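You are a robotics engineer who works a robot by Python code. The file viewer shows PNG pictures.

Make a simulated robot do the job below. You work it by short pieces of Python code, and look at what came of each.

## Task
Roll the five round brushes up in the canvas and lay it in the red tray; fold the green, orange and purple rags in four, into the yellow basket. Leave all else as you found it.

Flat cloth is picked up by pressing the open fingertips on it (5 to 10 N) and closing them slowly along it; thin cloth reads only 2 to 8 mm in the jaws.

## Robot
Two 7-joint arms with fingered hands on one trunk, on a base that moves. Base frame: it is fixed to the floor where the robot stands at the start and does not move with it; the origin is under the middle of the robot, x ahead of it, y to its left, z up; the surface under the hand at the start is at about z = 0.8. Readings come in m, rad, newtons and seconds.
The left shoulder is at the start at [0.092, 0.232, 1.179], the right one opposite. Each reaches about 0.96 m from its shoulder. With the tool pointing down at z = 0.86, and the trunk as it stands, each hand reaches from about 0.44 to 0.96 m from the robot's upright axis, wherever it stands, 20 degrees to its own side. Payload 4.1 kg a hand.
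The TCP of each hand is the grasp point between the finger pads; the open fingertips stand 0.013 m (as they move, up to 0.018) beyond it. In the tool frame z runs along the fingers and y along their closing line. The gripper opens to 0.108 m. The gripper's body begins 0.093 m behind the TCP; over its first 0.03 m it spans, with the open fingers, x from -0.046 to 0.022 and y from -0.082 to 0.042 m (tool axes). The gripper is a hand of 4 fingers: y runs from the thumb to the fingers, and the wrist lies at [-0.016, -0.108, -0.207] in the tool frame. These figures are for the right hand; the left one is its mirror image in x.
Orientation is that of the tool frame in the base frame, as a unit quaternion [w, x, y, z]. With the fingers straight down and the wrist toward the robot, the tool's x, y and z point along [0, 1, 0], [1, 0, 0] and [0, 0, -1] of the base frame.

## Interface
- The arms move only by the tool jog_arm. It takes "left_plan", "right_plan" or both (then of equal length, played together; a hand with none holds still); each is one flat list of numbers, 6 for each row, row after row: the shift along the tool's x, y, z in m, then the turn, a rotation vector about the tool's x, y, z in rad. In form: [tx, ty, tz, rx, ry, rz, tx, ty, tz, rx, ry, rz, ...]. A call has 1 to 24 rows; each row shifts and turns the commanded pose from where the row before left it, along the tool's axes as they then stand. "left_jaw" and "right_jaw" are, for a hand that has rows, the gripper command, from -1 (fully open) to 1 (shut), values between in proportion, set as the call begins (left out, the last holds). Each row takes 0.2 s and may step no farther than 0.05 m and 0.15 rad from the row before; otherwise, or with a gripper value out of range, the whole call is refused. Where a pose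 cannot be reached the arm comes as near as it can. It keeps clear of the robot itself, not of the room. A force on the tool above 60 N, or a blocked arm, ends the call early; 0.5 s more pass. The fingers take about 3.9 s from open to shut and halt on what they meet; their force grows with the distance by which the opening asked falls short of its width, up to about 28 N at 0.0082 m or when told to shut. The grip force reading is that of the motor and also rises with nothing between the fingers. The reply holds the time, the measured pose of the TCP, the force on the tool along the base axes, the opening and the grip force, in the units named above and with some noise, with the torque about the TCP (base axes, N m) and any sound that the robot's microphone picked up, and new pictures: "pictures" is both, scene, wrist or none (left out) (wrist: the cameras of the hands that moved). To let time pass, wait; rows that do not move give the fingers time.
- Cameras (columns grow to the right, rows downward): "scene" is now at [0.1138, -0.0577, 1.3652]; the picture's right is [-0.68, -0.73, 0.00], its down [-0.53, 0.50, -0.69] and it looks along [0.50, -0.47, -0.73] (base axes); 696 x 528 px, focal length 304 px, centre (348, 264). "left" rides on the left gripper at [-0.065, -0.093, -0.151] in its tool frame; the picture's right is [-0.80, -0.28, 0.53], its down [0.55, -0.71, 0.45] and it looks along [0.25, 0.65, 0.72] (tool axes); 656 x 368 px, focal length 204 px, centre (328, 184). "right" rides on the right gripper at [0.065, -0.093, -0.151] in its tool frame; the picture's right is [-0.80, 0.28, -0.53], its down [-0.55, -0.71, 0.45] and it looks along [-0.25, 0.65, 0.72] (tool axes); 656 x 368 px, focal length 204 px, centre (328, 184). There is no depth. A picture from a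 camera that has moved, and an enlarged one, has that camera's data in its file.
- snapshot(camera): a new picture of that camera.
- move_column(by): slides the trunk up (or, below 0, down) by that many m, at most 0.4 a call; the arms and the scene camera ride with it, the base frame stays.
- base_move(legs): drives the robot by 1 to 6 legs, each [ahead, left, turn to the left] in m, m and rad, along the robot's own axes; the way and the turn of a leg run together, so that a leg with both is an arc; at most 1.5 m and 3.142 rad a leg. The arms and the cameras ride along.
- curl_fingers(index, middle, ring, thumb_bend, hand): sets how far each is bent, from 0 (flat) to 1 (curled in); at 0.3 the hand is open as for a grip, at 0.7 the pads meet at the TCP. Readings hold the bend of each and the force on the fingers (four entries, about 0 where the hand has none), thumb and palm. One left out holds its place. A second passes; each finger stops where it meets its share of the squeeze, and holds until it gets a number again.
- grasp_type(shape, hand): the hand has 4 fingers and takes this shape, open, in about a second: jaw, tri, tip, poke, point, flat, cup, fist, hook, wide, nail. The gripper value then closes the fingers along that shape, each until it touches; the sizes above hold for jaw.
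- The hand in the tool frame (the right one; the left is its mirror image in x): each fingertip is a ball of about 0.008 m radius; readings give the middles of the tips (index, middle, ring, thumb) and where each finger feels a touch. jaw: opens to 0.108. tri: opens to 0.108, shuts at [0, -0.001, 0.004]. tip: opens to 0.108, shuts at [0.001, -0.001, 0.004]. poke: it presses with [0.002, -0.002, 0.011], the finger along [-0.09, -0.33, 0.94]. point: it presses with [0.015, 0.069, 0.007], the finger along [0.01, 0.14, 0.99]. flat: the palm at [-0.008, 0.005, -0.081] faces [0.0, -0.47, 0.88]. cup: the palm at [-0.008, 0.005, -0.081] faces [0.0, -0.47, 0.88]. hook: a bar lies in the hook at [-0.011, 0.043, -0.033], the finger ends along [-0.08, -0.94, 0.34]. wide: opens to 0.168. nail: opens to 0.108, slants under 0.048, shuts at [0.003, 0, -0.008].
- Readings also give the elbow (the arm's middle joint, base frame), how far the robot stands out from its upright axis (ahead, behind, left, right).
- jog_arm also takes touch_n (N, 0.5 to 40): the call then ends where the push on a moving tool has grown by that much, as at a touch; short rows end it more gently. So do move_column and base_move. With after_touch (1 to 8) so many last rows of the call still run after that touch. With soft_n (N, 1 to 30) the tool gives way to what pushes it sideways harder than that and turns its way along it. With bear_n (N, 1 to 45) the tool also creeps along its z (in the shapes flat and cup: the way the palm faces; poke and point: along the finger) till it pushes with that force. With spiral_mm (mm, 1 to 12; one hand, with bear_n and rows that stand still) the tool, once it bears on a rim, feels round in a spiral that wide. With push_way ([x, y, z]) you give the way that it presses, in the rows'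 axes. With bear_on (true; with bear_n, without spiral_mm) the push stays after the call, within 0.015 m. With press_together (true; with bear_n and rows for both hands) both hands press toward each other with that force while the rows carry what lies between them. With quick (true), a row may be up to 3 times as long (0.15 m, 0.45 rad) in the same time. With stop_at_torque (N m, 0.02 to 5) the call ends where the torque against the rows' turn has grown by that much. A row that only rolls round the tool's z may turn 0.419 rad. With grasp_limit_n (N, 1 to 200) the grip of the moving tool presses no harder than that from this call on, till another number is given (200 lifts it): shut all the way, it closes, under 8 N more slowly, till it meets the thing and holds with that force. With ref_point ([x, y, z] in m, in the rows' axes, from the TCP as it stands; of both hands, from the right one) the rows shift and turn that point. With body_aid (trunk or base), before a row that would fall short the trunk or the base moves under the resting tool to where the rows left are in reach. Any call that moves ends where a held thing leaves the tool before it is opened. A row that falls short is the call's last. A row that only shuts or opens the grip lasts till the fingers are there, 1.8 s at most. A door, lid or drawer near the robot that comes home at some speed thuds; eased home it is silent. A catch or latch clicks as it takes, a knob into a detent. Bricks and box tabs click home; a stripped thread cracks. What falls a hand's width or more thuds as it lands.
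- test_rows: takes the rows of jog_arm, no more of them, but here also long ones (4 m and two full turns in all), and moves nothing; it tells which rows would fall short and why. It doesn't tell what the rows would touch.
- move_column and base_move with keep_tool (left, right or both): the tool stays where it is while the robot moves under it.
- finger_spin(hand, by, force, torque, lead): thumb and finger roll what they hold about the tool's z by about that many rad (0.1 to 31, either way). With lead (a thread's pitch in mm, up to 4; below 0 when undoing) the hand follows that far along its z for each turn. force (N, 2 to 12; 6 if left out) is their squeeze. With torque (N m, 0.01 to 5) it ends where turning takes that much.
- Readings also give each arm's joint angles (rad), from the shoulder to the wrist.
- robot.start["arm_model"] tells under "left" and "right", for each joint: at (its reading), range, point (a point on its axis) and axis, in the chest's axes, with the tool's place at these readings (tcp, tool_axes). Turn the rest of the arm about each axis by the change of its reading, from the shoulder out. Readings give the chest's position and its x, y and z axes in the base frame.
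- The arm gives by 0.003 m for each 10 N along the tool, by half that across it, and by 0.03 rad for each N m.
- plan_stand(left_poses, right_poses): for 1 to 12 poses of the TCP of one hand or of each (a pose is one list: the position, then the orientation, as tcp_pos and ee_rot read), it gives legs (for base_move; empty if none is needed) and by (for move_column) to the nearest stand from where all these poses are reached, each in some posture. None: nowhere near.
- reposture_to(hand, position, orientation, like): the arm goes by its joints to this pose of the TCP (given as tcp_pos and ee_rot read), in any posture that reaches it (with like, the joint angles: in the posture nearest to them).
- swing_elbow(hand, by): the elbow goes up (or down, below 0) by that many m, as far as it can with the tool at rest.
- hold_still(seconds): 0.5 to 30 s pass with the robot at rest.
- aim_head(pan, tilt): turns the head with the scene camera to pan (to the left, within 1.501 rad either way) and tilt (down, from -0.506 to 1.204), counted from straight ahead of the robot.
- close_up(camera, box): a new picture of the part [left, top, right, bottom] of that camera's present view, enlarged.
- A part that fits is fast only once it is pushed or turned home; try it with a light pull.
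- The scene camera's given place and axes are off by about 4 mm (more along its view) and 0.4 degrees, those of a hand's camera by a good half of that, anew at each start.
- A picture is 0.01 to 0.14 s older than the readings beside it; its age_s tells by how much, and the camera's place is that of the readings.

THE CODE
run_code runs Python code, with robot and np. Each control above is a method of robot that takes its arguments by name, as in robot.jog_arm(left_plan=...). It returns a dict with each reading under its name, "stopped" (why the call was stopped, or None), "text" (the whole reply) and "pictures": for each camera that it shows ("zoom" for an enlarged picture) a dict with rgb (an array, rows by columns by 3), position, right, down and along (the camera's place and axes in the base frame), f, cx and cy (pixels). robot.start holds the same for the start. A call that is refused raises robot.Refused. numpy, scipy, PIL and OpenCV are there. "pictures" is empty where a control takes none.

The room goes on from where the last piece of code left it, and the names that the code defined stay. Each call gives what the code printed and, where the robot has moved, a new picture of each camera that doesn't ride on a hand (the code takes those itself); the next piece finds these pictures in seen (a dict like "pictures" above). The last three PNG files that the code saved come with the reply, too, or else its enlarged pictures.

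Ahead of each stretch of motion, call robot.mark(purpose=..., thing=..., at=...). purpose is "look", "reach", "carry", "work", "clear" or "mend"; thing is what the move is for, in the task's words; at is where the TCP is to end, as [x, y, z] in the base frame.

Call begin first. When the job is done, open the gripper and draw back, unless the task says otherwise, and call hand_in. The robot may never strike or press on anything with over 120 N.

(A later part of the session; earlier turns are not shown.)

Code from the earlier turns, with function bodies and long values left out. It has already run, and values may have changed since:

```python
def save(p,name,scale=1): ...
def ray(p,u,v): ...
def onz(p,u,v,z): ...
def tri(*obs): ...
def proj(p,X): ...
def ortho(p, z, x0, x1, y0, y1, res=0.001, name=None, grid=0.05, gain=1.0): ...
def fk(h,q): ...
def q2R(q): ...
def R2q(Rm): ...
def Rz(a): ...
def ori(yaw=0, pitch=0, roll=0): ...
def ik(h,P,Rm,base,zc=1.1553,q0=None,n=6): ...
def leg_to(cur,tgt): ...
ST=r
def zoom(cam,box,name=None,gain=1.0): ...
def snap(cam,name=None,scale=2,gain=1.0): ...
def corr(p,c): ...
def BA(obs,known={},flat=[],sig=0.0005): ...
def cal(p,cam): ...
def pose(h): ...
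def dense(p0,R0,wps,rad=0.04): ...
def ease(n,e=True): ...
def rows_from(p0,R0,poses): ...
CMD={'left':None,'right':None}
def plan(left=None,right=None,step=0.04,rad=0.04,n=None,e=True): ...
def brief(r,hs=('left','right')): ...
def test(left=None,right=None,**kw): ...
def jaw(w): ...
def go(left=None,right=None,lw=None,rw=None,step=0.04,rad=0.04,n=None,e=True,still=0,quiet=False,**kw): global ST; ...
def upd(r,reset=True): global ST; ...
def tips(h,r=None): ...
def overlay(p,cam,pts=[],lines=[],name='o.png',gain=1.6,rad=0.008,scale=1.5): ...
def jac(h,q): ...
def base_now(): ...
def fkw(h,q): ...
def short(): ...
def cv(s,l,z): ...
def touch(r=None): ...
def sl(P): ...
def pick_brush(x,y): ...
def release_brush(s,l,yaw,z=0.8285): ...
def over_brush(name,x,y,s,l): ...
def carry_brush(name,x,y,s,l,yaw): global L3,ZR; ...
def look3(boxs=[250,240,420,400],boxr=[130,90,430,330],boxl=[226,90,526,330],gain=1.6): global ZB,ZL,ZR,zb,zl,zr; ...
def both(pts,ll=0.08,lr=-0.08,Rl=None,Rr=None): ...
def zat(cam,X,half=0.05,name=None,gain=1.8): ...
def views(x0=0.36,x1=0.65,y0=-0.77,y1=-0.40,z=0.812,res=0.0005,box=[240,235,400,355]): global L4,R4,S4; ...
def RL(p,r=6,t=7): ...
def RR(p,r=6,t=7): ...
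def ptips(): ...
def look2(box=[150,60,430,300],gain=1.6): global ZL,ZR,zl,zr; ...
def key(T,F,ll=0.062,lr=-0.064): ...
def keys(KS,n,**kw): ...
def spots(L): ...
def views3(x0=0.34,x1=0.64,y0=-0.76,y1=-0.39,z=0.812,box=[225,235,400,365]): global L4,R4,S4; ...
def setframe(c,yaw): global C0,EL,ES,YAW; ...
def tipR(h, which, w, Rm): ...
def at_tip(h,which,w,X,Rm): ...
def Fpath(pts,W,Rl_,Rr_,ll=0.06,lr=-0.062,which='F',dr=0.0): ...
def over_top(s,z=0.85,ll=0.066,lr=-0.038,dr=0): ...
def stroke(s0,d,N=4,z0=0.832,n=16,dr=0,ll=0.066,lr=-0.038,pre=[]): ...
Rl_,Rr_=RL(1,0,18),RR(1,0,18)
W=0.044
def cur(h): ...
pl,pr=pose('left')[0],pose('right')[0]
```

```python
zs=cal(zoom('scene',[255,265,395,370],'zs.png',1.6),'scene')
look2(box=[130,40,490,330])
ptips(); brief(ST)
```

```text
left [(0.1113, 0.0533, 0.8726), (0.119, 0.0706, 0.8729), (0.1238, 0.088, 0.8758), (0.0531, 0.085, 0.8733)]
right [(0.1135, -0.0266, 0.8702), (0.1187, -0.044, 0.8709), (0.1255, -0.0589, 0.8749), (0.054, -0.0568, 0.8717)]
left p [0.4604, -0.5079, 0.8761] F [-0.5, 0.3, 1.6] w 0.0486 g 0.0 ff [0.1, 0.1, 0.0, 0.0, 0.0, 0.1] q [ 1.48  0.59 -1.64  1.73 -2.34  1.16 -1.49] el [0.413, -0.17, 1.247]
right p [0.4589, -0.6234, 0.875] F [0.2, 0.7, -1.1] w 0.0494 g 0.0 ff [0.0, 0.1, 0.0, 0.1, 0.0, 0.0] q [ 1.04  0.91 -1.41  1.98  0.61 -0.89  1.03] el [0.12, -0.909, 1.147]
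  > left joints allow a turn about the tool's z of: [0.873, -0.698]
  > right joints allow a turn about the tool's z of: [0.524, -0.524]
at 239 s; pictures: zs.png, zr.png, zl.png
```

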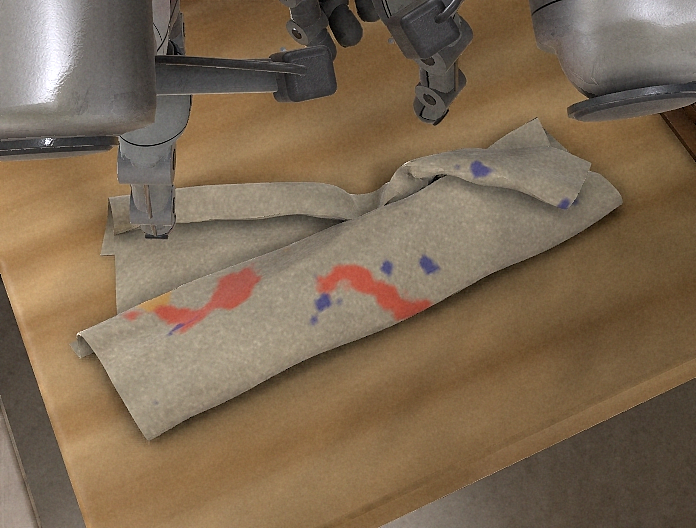

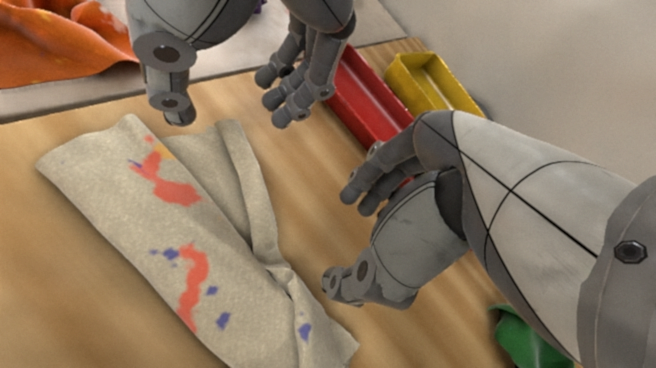

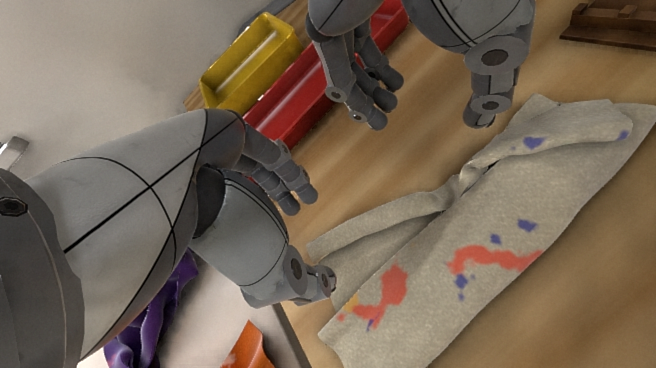

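```python
X=np.array([0.42,-0.66,0.825])
zs=zat('scene',X,0.09,'zs.png',1.6)
zr=zat('right',X,0.09,'zr.png',1.6)
zl=zat('left',X,0.09,'zl.png',1.6)
print(zs['rgb'].shape,zr['rgb'].shape,zl['rgb'].shape)
```

```text
(528, 696, 3) (368, 656, 3) (368, 656, 3)
at 239 s; pictures: zs.png, zr.png, zl.png
```

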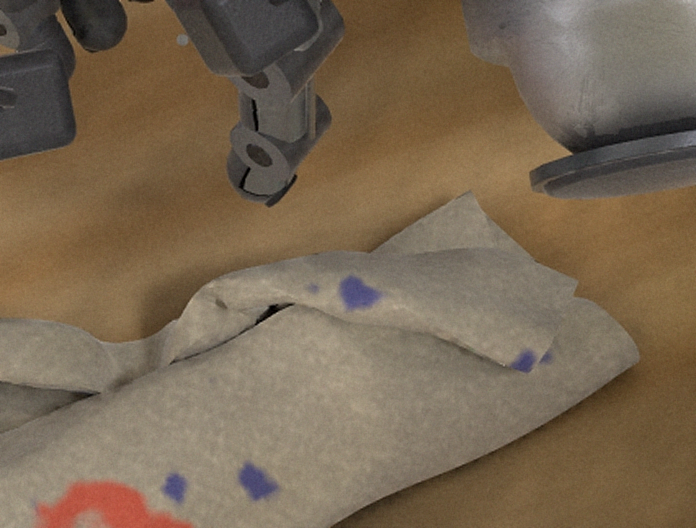

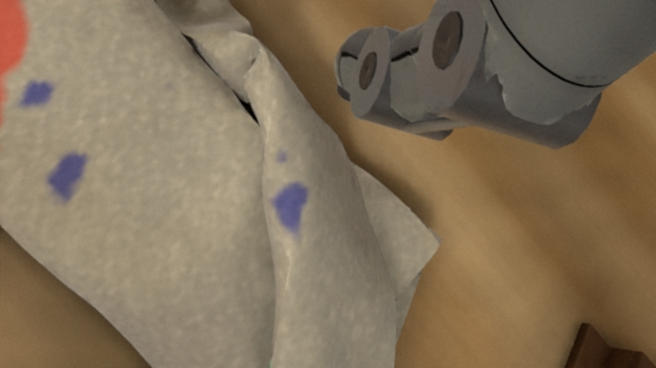

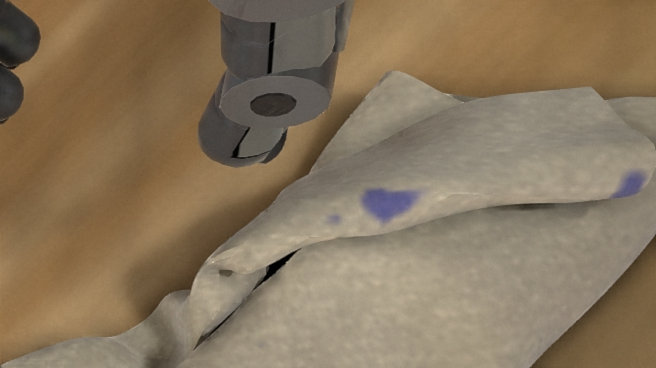

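```python
def T3(nm,*obs):
    X,e=tri(*obs);print(nm,np.round(X,4),'sl',sl(X),'err',e);return X
T3('blue',(zs,358,293),(zr,291,205),(zl,388,203))
T3('blue end',(zs,525,361),(zl,628,185))
T3('corner low',(zs,470,193),(zr,440,243),(zl,390,70))
T3('corner2',(zs,578,281),(zl,592,87))
T3('knot',(zs,212,283),(zr,258,40),(zl,210,260))
T3('blue a',(zs,176,487),(zr,36,93))
T3('blue b',(zs,257,481),(zr,66,175))
X=np.array([0.44,-0.52,0.82])
zs=zat('scene',X,0.09,'zs.png',1.6)
zr=zat('right',X,0.11,'zr.png',1.6)
zl=zat('left',X,0.11,'zl.png',1.6)
```

```text
blue [ 0.4027 -0.6499  0.842 ] sl (0.0289, -0.0714) err [0.0012, 0.0022, 0.0011]
blue end [ 0.3726 -0.6829  0.8257] sl (-0.0006, -0.1049) err [0.0004, 0.0004]
corner low [ 0.4321 -0.7027  0.8184] sl (0.0593, -0.1237) err [0.0011, 0.0022, 0.0012]
corner2 [ 0.3922 -0.7126  0.8174] sl (0.0196, -0.1343) err [0.0005, 0.0005]
knot [ 0.4227 -0.6174  0.8458] sl (0.0484, -0.0386) err [0.0026, 0.0029, 0.0004]
blue a [ 0.3862 -0.588   0.8232] sl (0.0114, -0.0098) err [0.0015, 0.0015]
blue b [ 0.3798 -0.6072  0.8193] sl (0.0053, -0.0291) err [0.0015, 0.0015]
at 239 s; pictures: zs.png, zr.png, zl.png
```

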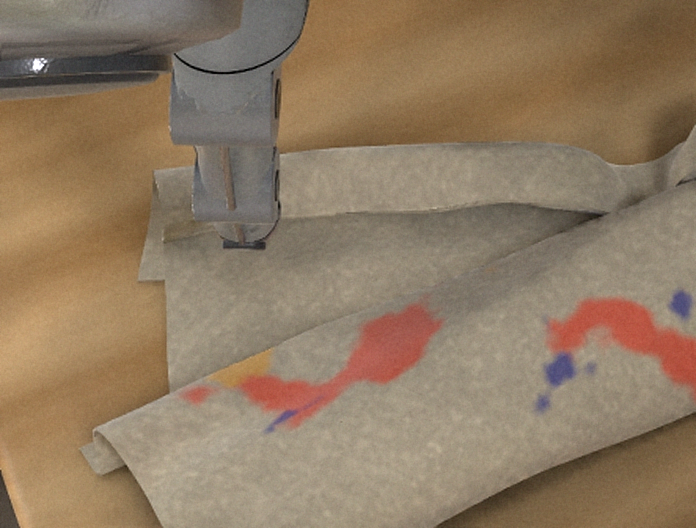

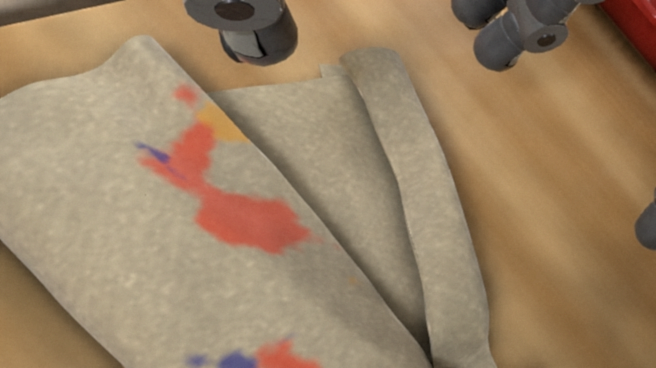

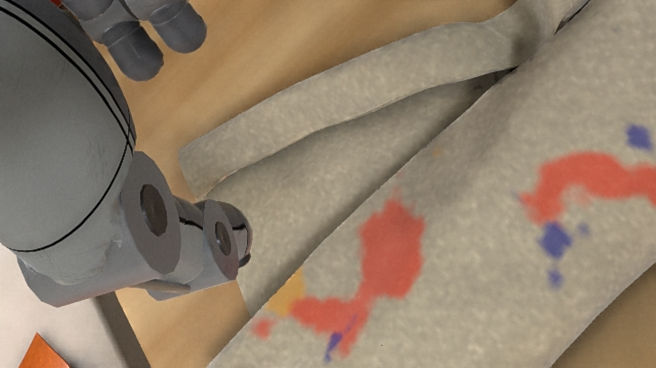

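```python
T3('crest L',(zs,163,240),(zr,340,60),(zl,200,197))
T3('far L',(zs,155,172),(zl,181,150))
T3('under corner',(zs,139,279),(zr,321,66))
T3('crest R',(zs,605,212),(zl,520,66))
def curve3(pa,A,pb,B):
    # points on polyline A (picture pa) matched with polyline B (picture pb) by epipolar distance
    B=np.array(B,float);Bs=np.vstack([np.linspace(B[i],B[i+1],40) for i in range(len(B)-1)])
    for a in A:
        best=min(((tri((pa,)+tuple(a),(pb,)+tuple(b))) for b in Bs),key=lambda t:sum(t[1]))
        print(a,sl(best[0]),round(best[0][2],4),best[1])
print('crest');curve3(zs,[(290,218),(380,211),(470,204),(540,205)],zr,[(345,70),(375,125),(398,180),(412,240),(425,300),(430,360)])
print('crest');curve3(zs,[(290,218),(380,211),(470,204),(540,205)],zl,[(200,197),(260,163),(320,132),(380,108),(440,87),(520,66)])
print('far');curve3(zl,[(260,106),(320,74),(380,46),(440,25)],zr,[(400,55),(425,105),(450,165),(470,230),(485,300),(492,350)])
print('roll front top');curve3(zs,[(200,380),(300,335),(400,295),(500,253)],zr,[(160,45),(215,100),(265,160),(320,225),(380,295),(425,350)])
```

```text
crest L [ 0.4751 -0.4815  0.8189] sl (0.0984, 0.0983) err [0.001, 0.0016, 0.0009]
far L [ 0.4966 -0.4875  0.8175] sl (0.12, 0.0926) err [0.0003, 0.0003]
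under corner [ 0.4767 -0.4726  0.8048] sl (0.0998, 0.1071) err [0.0008, 0.0008]
crest R [ 0.4178 -0.5854  0.8278] sl (0.0429, -0.0066) err [0.0016, 0.0016]
crest
(290, 218) (0.0938, 0.0653) 0.8105 [0.0001, 0.0001]
(380, 211) (0.084, 0.0434) 0.8108 [0.0001, 0.0001]
(470, 204) (0.0701, 0.0225) 0.8168 [0.0, 0.0]
(540, 205) (0.06, 0.0065) 0.8178 [0.0, 0.0]
crest
(290, 218) (0.0869, 0.0667) 0.8197 [0.0, 0.0]
(380, 211) (0.0791, 0.0445) 0.8175 [0.0, 0.0]
(470, 204) (0.0657, 0.0239) 0.823 [0.0001, 0.0001]
(540, 205) (0.0563, 0.0078) 0.8233 [0.0, 0.0]
far
(260, 106) (0.1388, 0.0616) 0.7666 [0.0, 0.0]
(320, 74) (0.1096, 0.032) 0.7959 [0.0001, 0.0001]
(380, 46) (0.0885, 0.0103) 0.8141 [0.0001, 0.0001]
(440, 25) (0.0755, -0.0077) 0.8171 [0.0, 0.0]
roll front top
(200, 380) (0.0609, 0.1039) 0.8058 [0.0001, 0.0001]
(300, 335) (0.0571, 0.0769) 0.8117 [0.0001, 0.0001]
(400, 295) (0.0555, 0.0495) 0.8124 [0.0001, 0.0001]
(500, 253) (0.0536, 0.0215) 0.8144 [0.0001, 0.0001]
at 239 s; pictures: none, as the robot has not moved
```

```python
Rl=RL(25,6,18)
w1=at_tip('left','T',0.035,cv(0.071,0.080,0.835),Rl); w2=at_tip('left','T',0.035,cv(0.072,0.080,0.8125),Rl)
print(sl(w2[0]),w2[0][2]); F=w2[0]+tipR('left','F',0.035,Rl); print('F',sl(F),F[2])
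test(left=[w1,w2,(cv(0.106,0.07,0.822),Rl),(cv(0.09,0.07,0.865),Rl),(cv(0.055,0.07,0.878),RL(30,6,15)),(cv(-0.005,0.07,0.84),RL(40,6,15))])
```

```text
(0.0922, 0.0705) 0.8254240034117926
F (0.1188, 0.0712) 0.8323472263150616
10 every row is in reach
left fingertips at the last pose, as now bent (base frame): [[0.395, -0.525, 0.855], [0.401, -0.508, 0.857], [0.404, -0.49, 0.862], [0.35, -0.496, 0.816]]
at 239 s; pictures: scene
```

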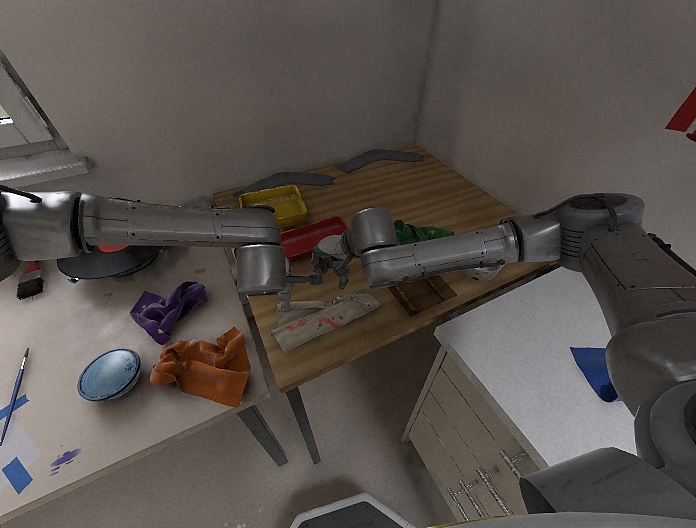

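```python
robot.mark(purpose='reach',thing='the canvas (outer end)',at=[float(v) for v in w2[0]])
go(left=[w1,w2],lw=0.035,n=9,rad=0.015)
ptips()
X=cv(0.09,0.07,0.82)
zr=zat('right',X,0.07,'zr.png',1.6); zl=zat('left',X,0.07,'zl.png',1.6)
```

```text
left p [0.4694, -0.509, 0.825] F [-0.8, 1.0, 1.1] w 0.0355 g 0.1 ff [0.1, 0.1, 0.0, 0.1, 0.1, 0.0] q [ 1.54  0.38 -1.99  1.82 -2.86  1.39 -0.92] el [0.401, -0.249, 1.233]
  > left joints allow a turn about the tool's z of: [0.175, -0.698]
left [(0.1138, 0.0542, 0.8317), (0.1198, 0.0719, 0.8323), (0.1236, 0.0889, 0.8362), (0.0726, 0.0807, 0.8122)]
right [(0.1135, -0.0266, 0.8699), (0.1187, -0.044, 0.8706), (0.1255, -0.0589, 0.8746), (0.054, -0.0568, 0.8714)]
at 241 s; pictures: scene, zr.png, zl.png
```

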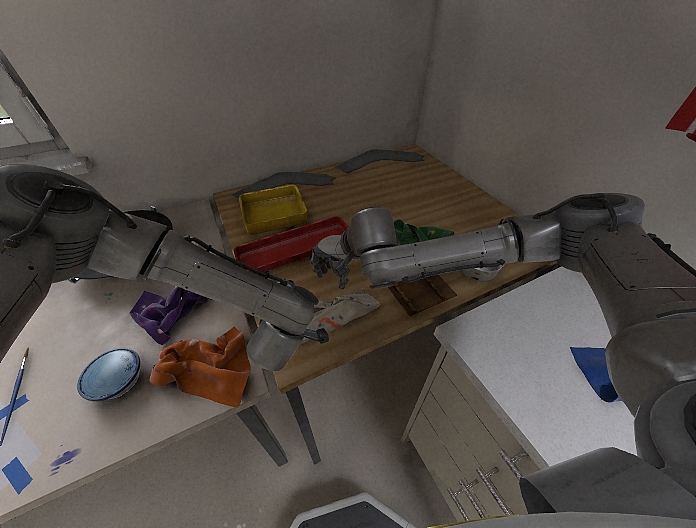

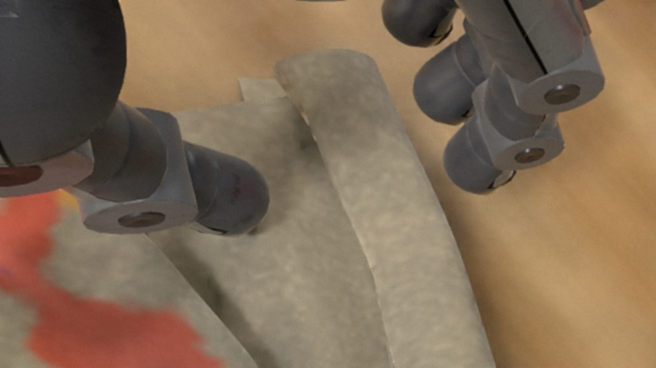

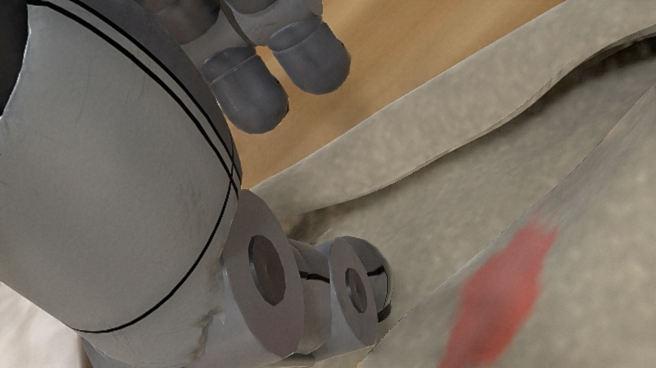

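```python
robot.mark(purpose='work',thing='the canvas (pinch outer end)',at=[float(v) for v in cv(0.106,0.067,0.822)])
go(left=[(cv(0.100,0.069,0.822),Rl),(cv(0.106,0.067,0.822),Rl)],lw=0.0,n=7,still=2,rad=0.005,grasp_limit_n=20)
ptips()
X=cv(0.10,0.07,0.82)
zr=zat('right',X,0.07,'zr.png',1.6); zl=zat('left',X,0.07,'zl.png',1.6)
```

```text
left p [0.4815, -0.5127, 0.822] F [-1.1, 2.1, 0.8] w 0.0 g 20.3 ff [0.0, 0.0, 0.1, 0.0, 0.0, 0.0] q [ 1.53  0.38 -1.99  1.77 -2.86  1.34 -0.94] el [0.401, -0.248, 1.232]
  > left joints allow a turn about the tool's z of: [0.175, -0.524]
left [(0.1099, 0.0634, 0.8188), (0.1124, 0.0754, 0.8182), (0.1148, 0.0926, 0.8239), (0.0979, 0.0693, 0.8153)]
right [(0.1135, -0.0267, 0.8698), (0.1187, -0.0441, 0.8705), (0.1255, -0.059, 0.8745), (0.054, -0.0569, 0.8713)]
at 244 s; pictures: scene, zr.png, zl.png
```

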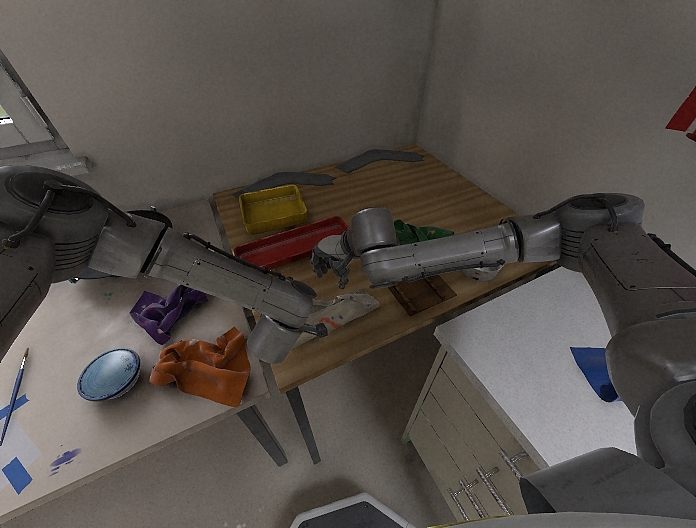

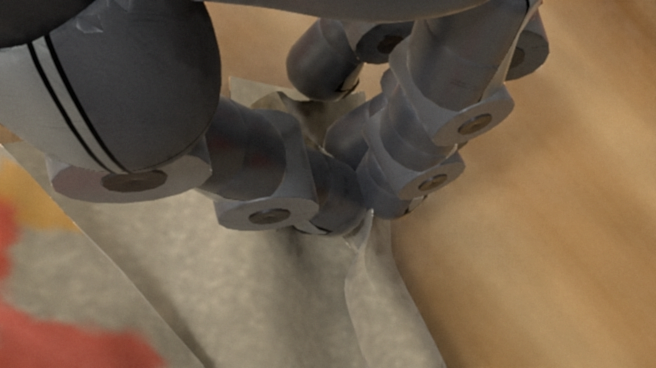

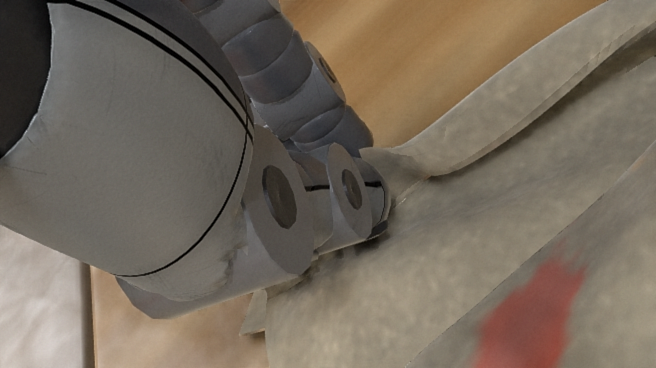

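```python
robot.mark(purpose='work',thing='the canvas (wrap outer end over the roll)',at=[float(v) for v in cv(0.075,0.067,0.868)])
go(left=[(cv(0.103,0.067,0.845),Rl),(cv(0.075,0.067,0.868),Rl)],n=7,rad=0.02)
X=cv(0.07,0.04,0.84)
zr=zat('right',X,0.12,'zr.png',1.6); zl=zat('left',X,0.12,'zl.png',1.6); zs=zat('scene',cv(0.05,0,0.83),0.16,'zs.png',1.6)
```

```text
left p [0.4519, -0.5123, 0.8682] F [-0.2, 0.4, 0.0] w 0.0 g 20.4 ff [0.0, 0.1, 0.0, 0.0, 0.0, 0.1] q [ 1.61  0.4  -1.95  1.92 -2.78  1.44 -0.93] el [0.402, -0.249, 1.267]
  > left joints allow a turn about the tool's z of: [0.349, -0.698]
at 246 s; pictures: scene, zr.png, zl.png, zs.png
```

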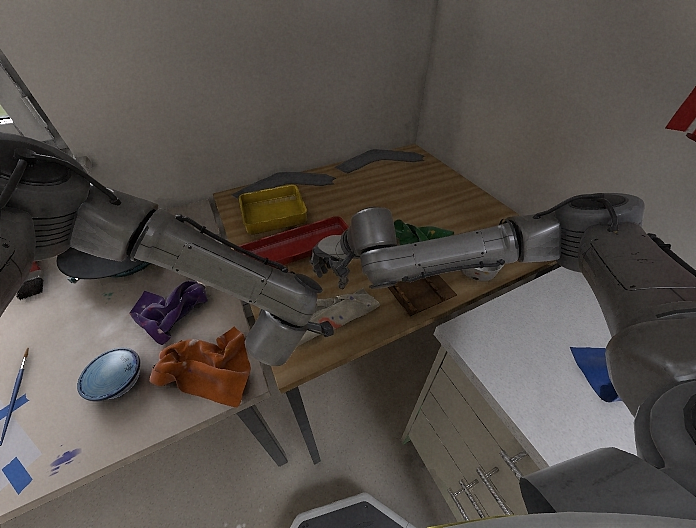

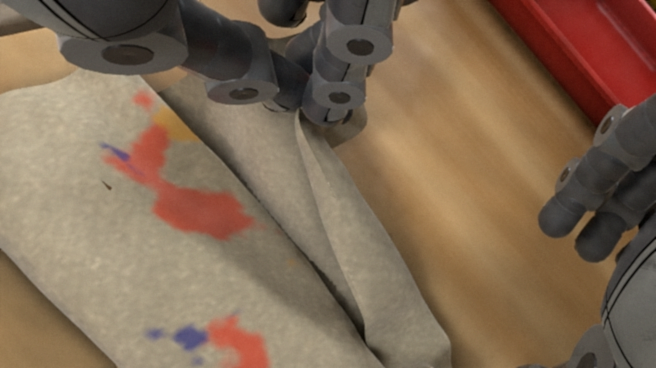

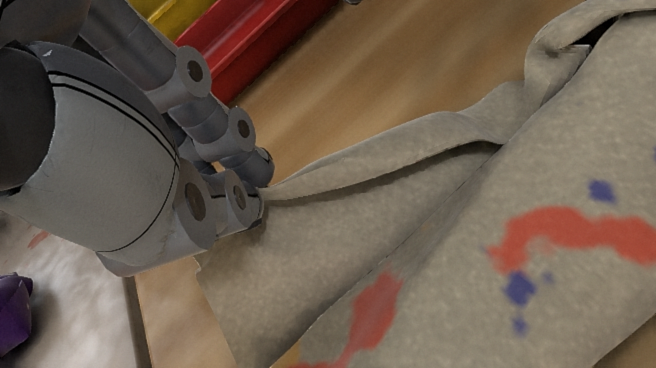

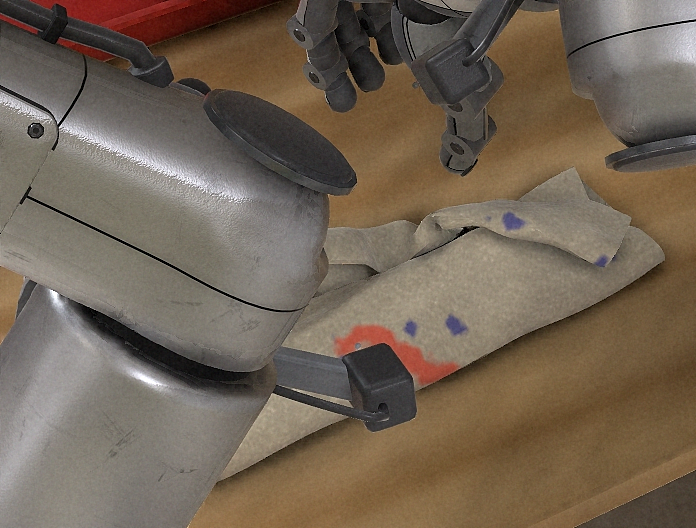

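```python
X=cv(0.045,-0.04,0.83)
zr=zat('right',X,0.06,'zr.png',2.2); zl=zat('left',X,0.07,'zl.png',2.2); zs=zat('scene',X,0.07,'zs.png',2.2)
```

```text
at 246 s; pictures: zr.png, zl.png, zs.png
```

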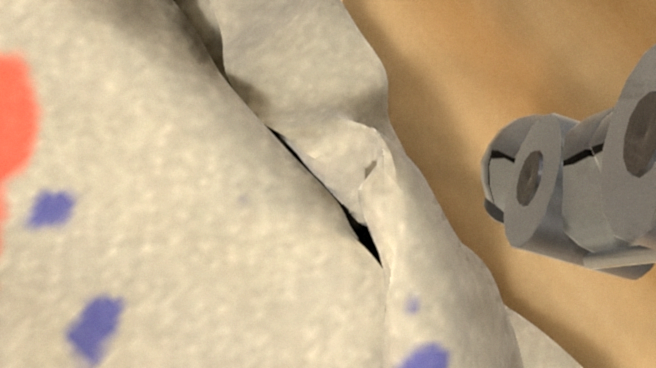

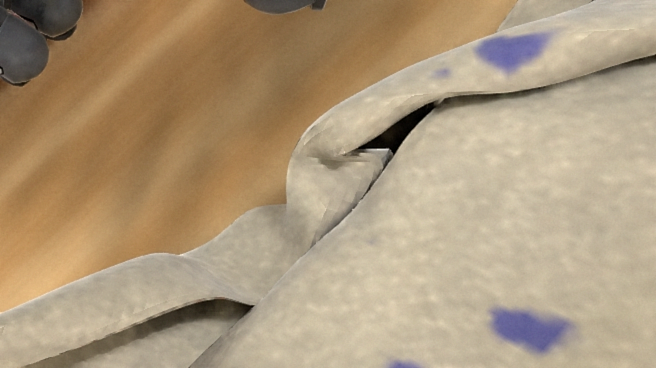

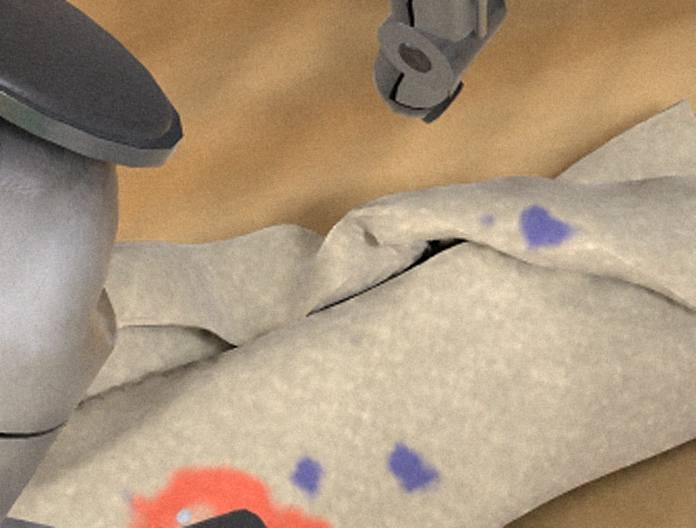

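```python
def campos(h,P,Rm): return np.array(P)+Rm@np.array([0.065*(1 if h=='right' else -1),-0.093,-0.151])
Rr=RR(15,6,12)
Pr=cv(0.046,-0.050,0.838)
print(sl(campos('left',*pose('left'))),campos('left',*pose('left'))[2])
for P in [Pr,cv(0.075,-0.05,0.868)]:
    c=campos('right',P,Rr);print(sl(c),c[2],np.linalg.norm(c-campos('left',*pose('left'))))
c=campos('right',*pose('right'));print('now',np.linalg.norm(c-campos('left',*pose('left'))))
T3('knot',(zs,360,209),(zr,378,128),(zl,300,140))
T3('small blue',(zs,487,219),(zr,412,304),(zl,442,73))
T3('blue',(zs,545,227),(zl,513,50))
T3('pt',(zs,428,243),(zl,391,152))
test(right=[(cv(0.048,-0.05,0.862),Rr),(Pr,Rr),(cv(0.075,-0.05,0.868),Rr),(cv(0.05,-0.05,0.878),RR(25,6,15)),(cv(-0.005,-0.05,0.84),RR(35,6,15))])
```

```text
(-0.0846, 0.0492) 0.9664866733403804
(-0.0923, -0.0215) 0.963445213070918 0.07126849031313455
(-0.0633, -0.0215) 0.993445213070918 0.07866812584921408
now 0.10209491163180068
knot [ 0.4262 -0.6203  0.8405] sl (0.0519, -0.0414) err [0.0027, 0.0045, 0.0025]
small blue [ 0.4105 -0.6429  0.8405] sl (0.0366, -0.0643) err [0.001, 0.0023, 0.0019]
blue [ 0.4044 -0.6544  0.8374] sl (0.0307, -0.0759) err [0.0011, 0.0011]
pt [ 0.4258 -0.6392  0.818 ] sl (0.0518, -0.0603) err [0.0012, 0.0012]
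8 every row is in reach
right fingertips at the last pose, as now bent (base frame): [[0.396, -0.611, 0.854], [0.399, -0.629, 0.855], [0.404, -0.645, 0.86], [0.345, -0.638, 0.82]]
at 246 s; pictures: scene
```

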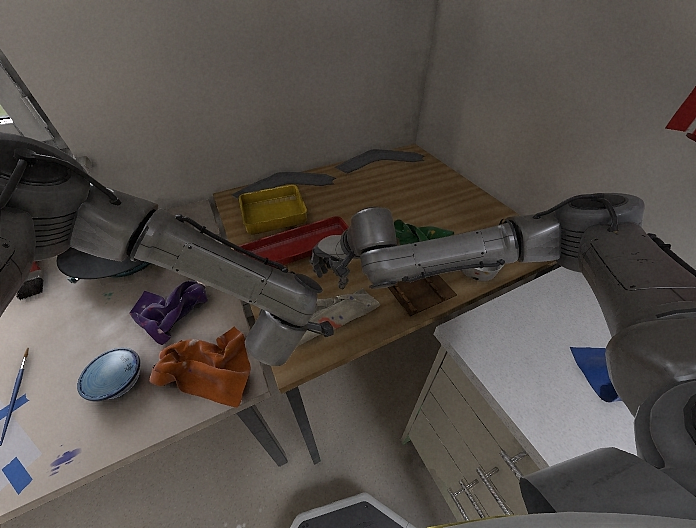

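```python
Rr=RR(4,6,10)
Pr=cv(0.047,-0.052,0.8362)
robot.mark(purpose='reach',thing='the canvas (outer end)',at=[float(v) for v in Pr])
go(right=[(cv(0.049,-0.052,0.858),Rr),(Pr,Rr)],rw=0.036,n=8,rad=0.015)
ptips()
zl=zat('left',cv(0.045,-0.05,0.835),0.07,'zl0.png',2.0)
```

```text
right p [0.4213, -0.631, 0.8362] F [-0.1, -0.4, 0.3] w 0.0373 g 0.0 ff [0.0, 0.0, 0.1, 0.0, 0.2, 0.0] q [ 0.82  0.94 -1.34  2.02  0.38 -0.86  1.21] el [0.067, -0.921, 1.096]
  > right joints allow a turn about the tool's z of: [0.873, -5.934]
left [(0.0745, 0.0556, 0.8644), (0.0828, 0.0752, 0.8643), (0.0852, 0.0925, 0.87), (0.0694, 0.0684, 0.8624)]
right [(0.0715, -0.0397, 0.8351), (0.0743, -0.0573, 0.8335), (0.0792, -0.0742, 0.8359), (0.0223, -0.0582, 0.8311)]
at 248 s; pictures: scene, zl0.png
```

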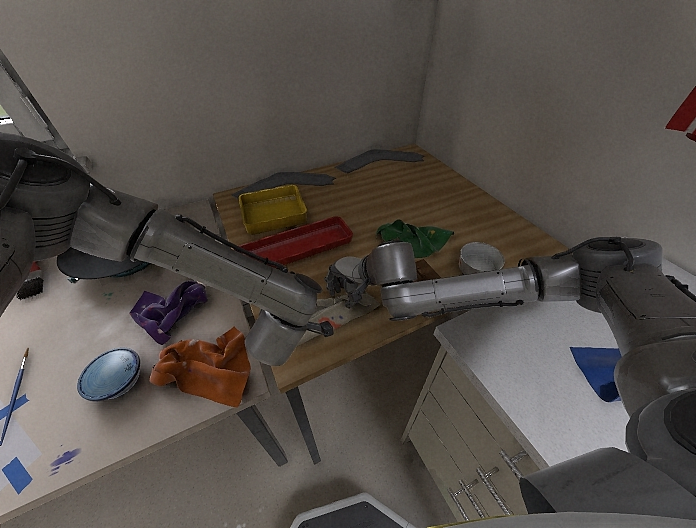

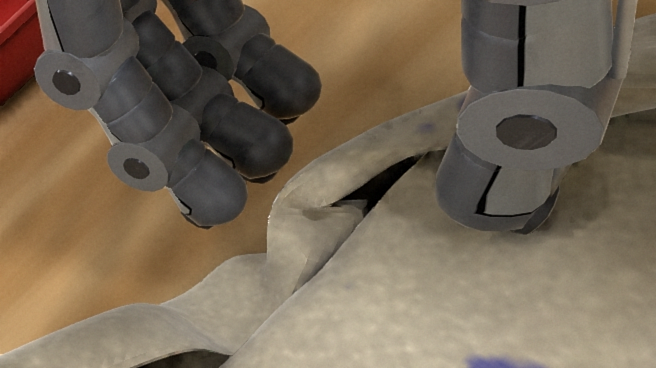

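```python
robot.mark(purpose='work',thing='the canvas (pinch outer end)',at=[float(v) for v in cv(0.078,-0.052,0.862)])
go(right=[(cv(0.055,-0.052,0.8345),Rr)],rw=0.0,n=7,still=2,grasp_limit_n=20,quiet=True)
zl=zat('left',cv(0.05,-0.05,0.835),0.07,'zl0.png',2.0)
go(right=[(cv(0.075,-0.054,0.842),Rr),(cv(0.08,-0.056,0.862),Rr)],n=6,rad=0.012)
X=cv(0.07,-0.01,0.84)
zr=zat('right',X,0.13,'zr.png',1.8); zl=zat('left',X,0.15,'zl.png',1.8)
```

```text
right p [0.4537, -0.6335, 0.8622] F [-1.2, -0.9, 0.1] w 0.0 g 19.7 ff [0.0, 0.0, 0.0, 0.0, 0.0, 0.1] q [ 0.91  0.93 -1.34  1.98  0.48 -0.86  1.18] el [0.091, -0.918, 1.117]
  > right joints allow a turn about the tool's z of: [1.047, -0.698]
at 255 s; pictures: scene, zl0.png, zr.png, zl.png
```

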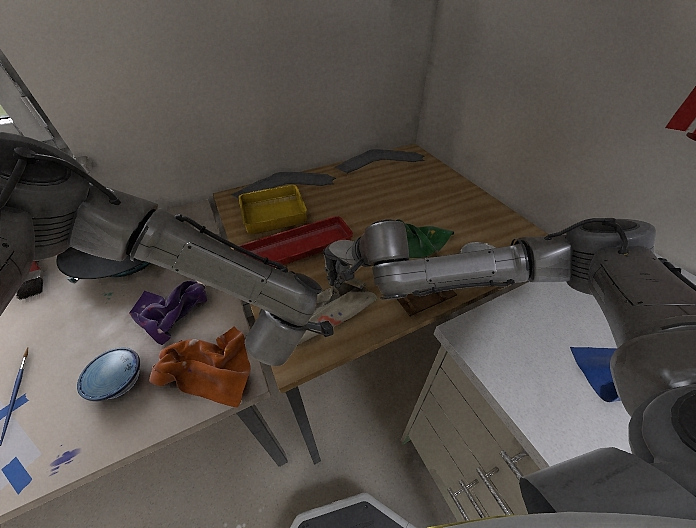

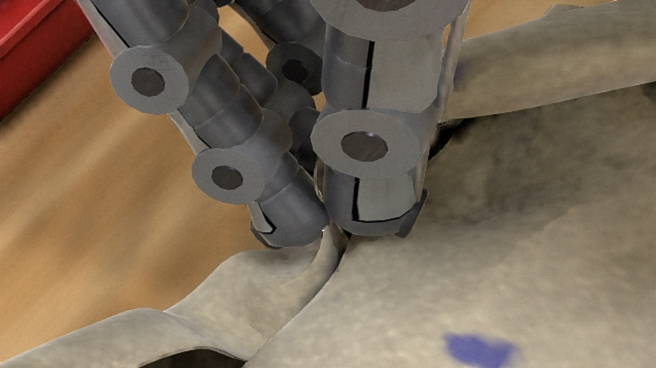

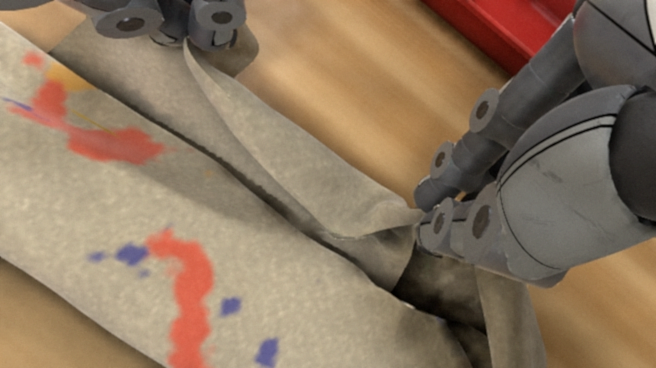

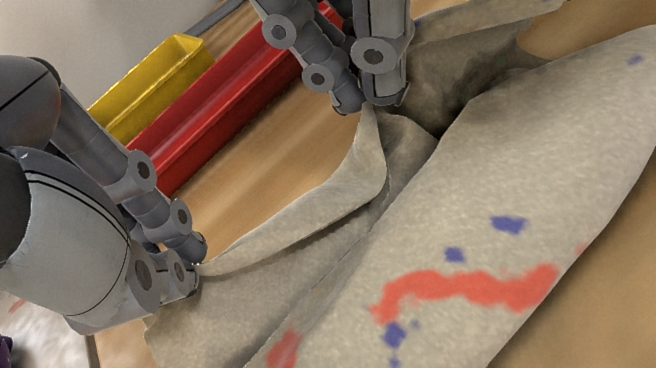

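```python
WL=[(cv(0.05,0.067,0.875),RL(25,6,18)),(cv(0.012,0.067,0.86),RL(25,6,18)),(cv(-0.012,0.067,0.838),RL(25,6,18))]
WR=[(cv(0.05,-0.058,0.875),RR(8,6,13)),(cv(0.012,-0.058,0.86),RR(12,6,15)),(cv(-0.012,-0.058,0.838),RR(15,6,15))]
print(np.linalg.norm(campos('left',*WL[-1])-campos('right',*WR[-1])))
test(left=WL,right=WR)
robot.mark(purpose='work',thing='the canvas (wrap outer end over the roll)',at=[float(v) for v in WR[-1][0]])
go(left=WL,right=WR,n=12,rad=0.02)
X=cv(0.02,0.0,0.83)
zr=zat('right',X,0.14,'zr.png',1.8); zl=zat('left',X,0.14,'zl.png',1.8)
```

```text
0.09061376526628216
3 every row is in reach
left fingertips at the last pose, as now bent (base frame): [[0.362, -0.522, 0.834], [0.37, -0.504, 0.835], [0.374, -0.486, 0.839], [0.358, -0.51, 0.832]]
right fingertips at the last pose, as now bent (base frame): [[0.365, -0.626, 0.835], [0.367, -0.644, 0.833], [0.37, -0.662, 0.837], [0.354, -0.637, 0.832]]
left p [0.3642, -0.5113, 0.8385] F [0.2, 1.6, 0.8] w 0.0 g 20.1 ff [0.0, 0.0, 0.1, 0.1, 0.1, 0.0] q [ 1.62  0.19 -2.04  2.   -2.74  1.64 -0.72] el [0.376, -0.321, 1.243]
right p [0.3617, -0.6362, 0.8388] F [0.2, 1.0, 0.2] w 0.0 g 20.0 ff [0.1, 0.0, 0.0, 0.1, 0.0, 0.0] q [ 0.59  1.03 -1.28  2.16 -0.01 -0.77  1.25] el [-0.011, -0.941, 1.071]
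  > left joints allow a turn about the tool's z of: [0.349, -1.222]
  > right joints allow a turn about the tool's z of: [1.047, -5.061]
at 258 s; pictures: scene, zr.png, zl.png
```

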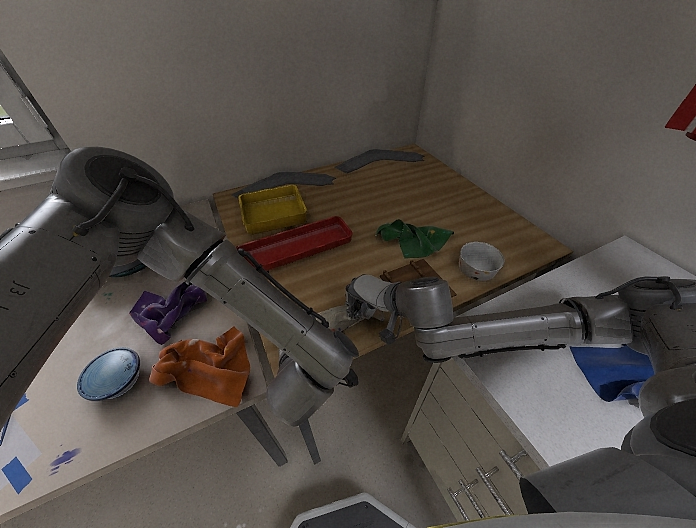

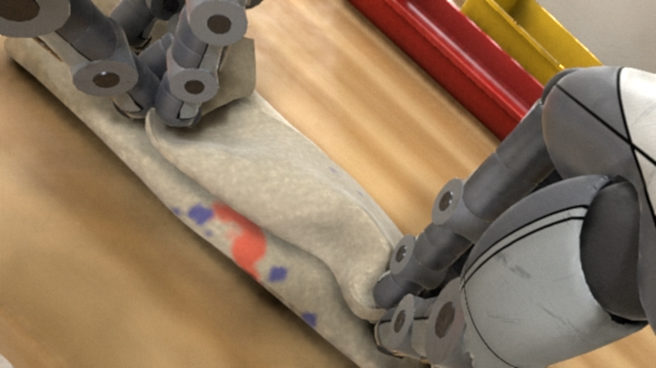

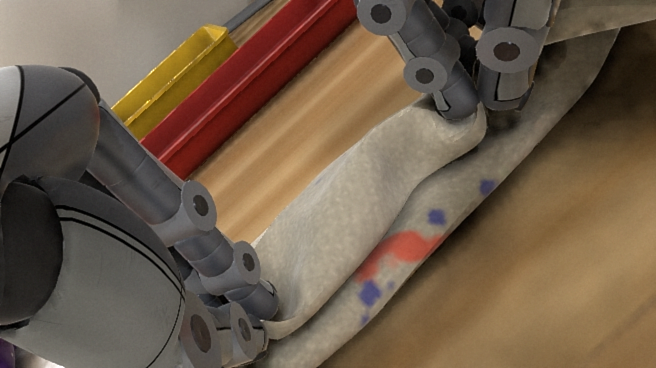

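```python
spots([('b1',(200,213),(370,292)),('b2',(279,274),(437,217)),('b3',(309,319),(487,186)),('faint',(333,172),(319,181))])
print('rear');curve3(zr,[(100,145),(160,205),(230,265),(300,325)],zl,[(320,368),(380,315),(440,255),(500,190),(560,125),(615,45)])
print('far');curve3(zr,[(280,115),(320,150),(360,190),(390,225)],zl,[(252,245),(300,195),(340,155),(380,122),(420,100)])
print('crest');curve3(zr,[(190,180),(240,213),(290,240),(330,268)],zl,[(295,330),(335,290),(375,250),(400,210),(430,177),(470,155)])
zr=zat('right',cv(0.02,0.04,0.84),0.07,'zr.png',1.8); zl=zat('left',cv(0.02,0.0,0.84),0.07,'zl.png',1.8)
zl2=zat('left',cv(0.0,-0.11,0.84),0.08,'zl2.png',1.8)
```

```text
b1 (-0.0242, 0.0243) 0.8131 [0.0013, 0.0013]
b2 (-0.0222, -0.0126) 0.8142 [0.0013, 0.0013]
b3 (-0.0271, -0.0322) 0.8122 [0.0013, 0.0013]
faint (0.0212, 0.002) 0.835 [0.0006, 0.0006]
rear
(100, 145) (-0.0432, 0.0561) 0.8246 [0.0037, 0.0037]
(160, 205) (-0.0205, 0.0422) 0.7986 [0.0, 0.0]
(230, 265) (-0.0146, 0.0077) 0.792 [0.0, 0.0]
(300, 325) (-0.0165, -0.0302) 0.795 [0.0, 0.0]
far
(280, 115) (0.038, 0.0408) 0.8268 [0.0008, 0.0008]
(320, 150) (0.0425, 0.0178) 0.8245 [0.0, 0.0]
(360, 190) (0.0294, -0.0104) 0.8319 [0.0, 0.0]
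(390, 225) (0.0208, -0.0307) 0.8348 [0.0, 0.0]
crest
(190, 180) (-0.0193, 0.0359) 0.8192 [0.0, 0.0]
(240, 213) (-0.0051, 0.0184) 0.8084 [0.0, 0.0]
(290, 240) (0.0228, 0.0011) 0.7873 [0.0, 0.0]
(330, 268) (0.0113, -0.0231) 0.8023 [0.0, 0.0]
at 259 s; pictures: zr.png, zl.png, zl2.png
```

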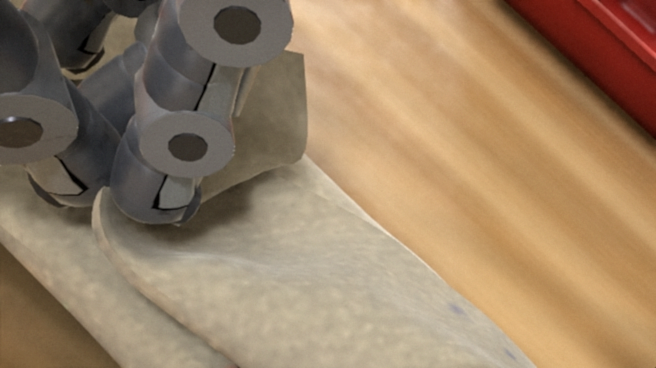

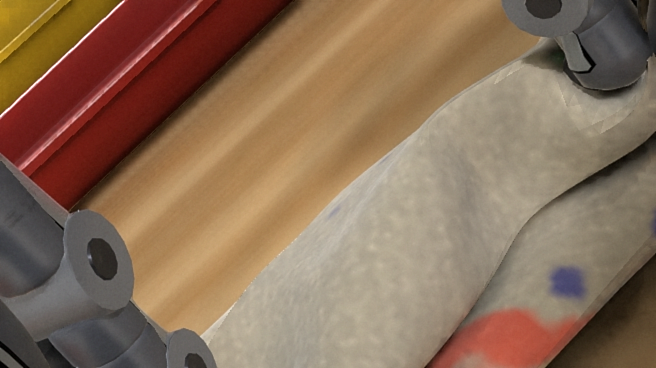

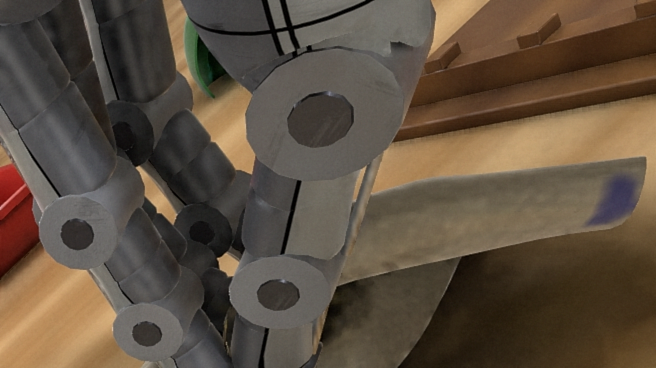

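```python
robot.mark(purpose='reach',thing='the canvas (true outer edge)',at=[float(v) for v in cv(0.025,-0.06,0.885)])
go(right=[(cv(-0.012,-0.058,0.846),RR(15,6,15))],rw=0.03,n=4,quiet=True)
go(right=[(cv(-0.008,-0.06,0.87),RR(8,6,12)),(cv(0.025,-0.062,0.888),RR(0,6,8))],rw=0.055,n=7,rad=0.02)
zr=zat('right',cv(0.02,0.0,0.83),0.12,'zr.png',1.8); zl=zat('left',cv(0.0,-0.06,0.83),0.11,'zl.png',1.8)
```

```text
right p [0.3991, -0.6402, 0.8882] F [-1.5, -0.7, -1.9] w 0.0521 g 0.0 ff [0.0, 0.0, 0.0, 0.0, 0.0, 0.1] q [ 0.91  1.03 -1.33  2.17  0.53 -0.96  1.24] el [0.065, -0.94, 1.141]
  > right joints allow a turn about the tool's z of: [1.92, -0.698]
at 262 s; pictures: scene, zr.png, zl.png
```

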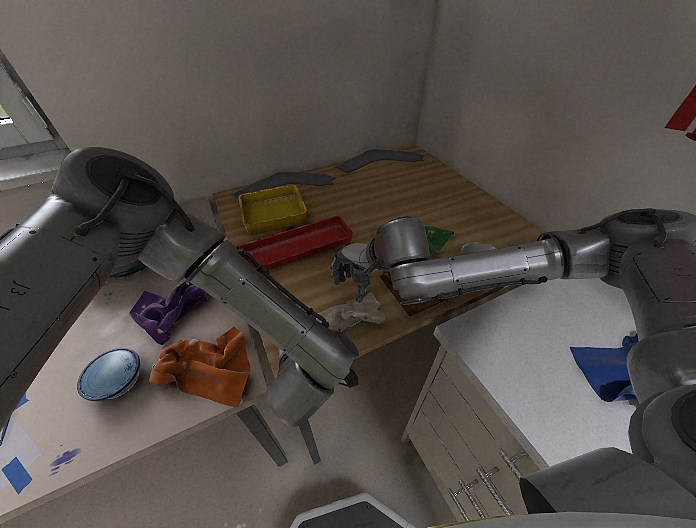

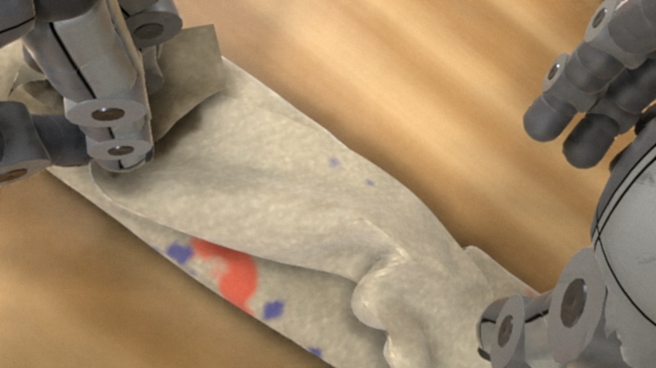

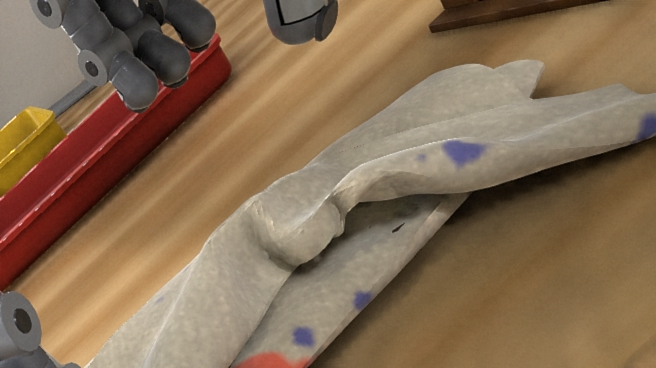

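```python
zs=zat('scene',cv(0.01,-0.06,0.83),0.10,'zs.png',1.9)
zl=zat('left',cv(0.005,-0.035,0.835),0.05,'zl.png',2.0)
zr=zat('right',cv(0.01,-0.035,0.835),0.06,'zr.png',2.0)
```

```text
at 262 s; pictures: zs.png, zl.png, zr.png
```

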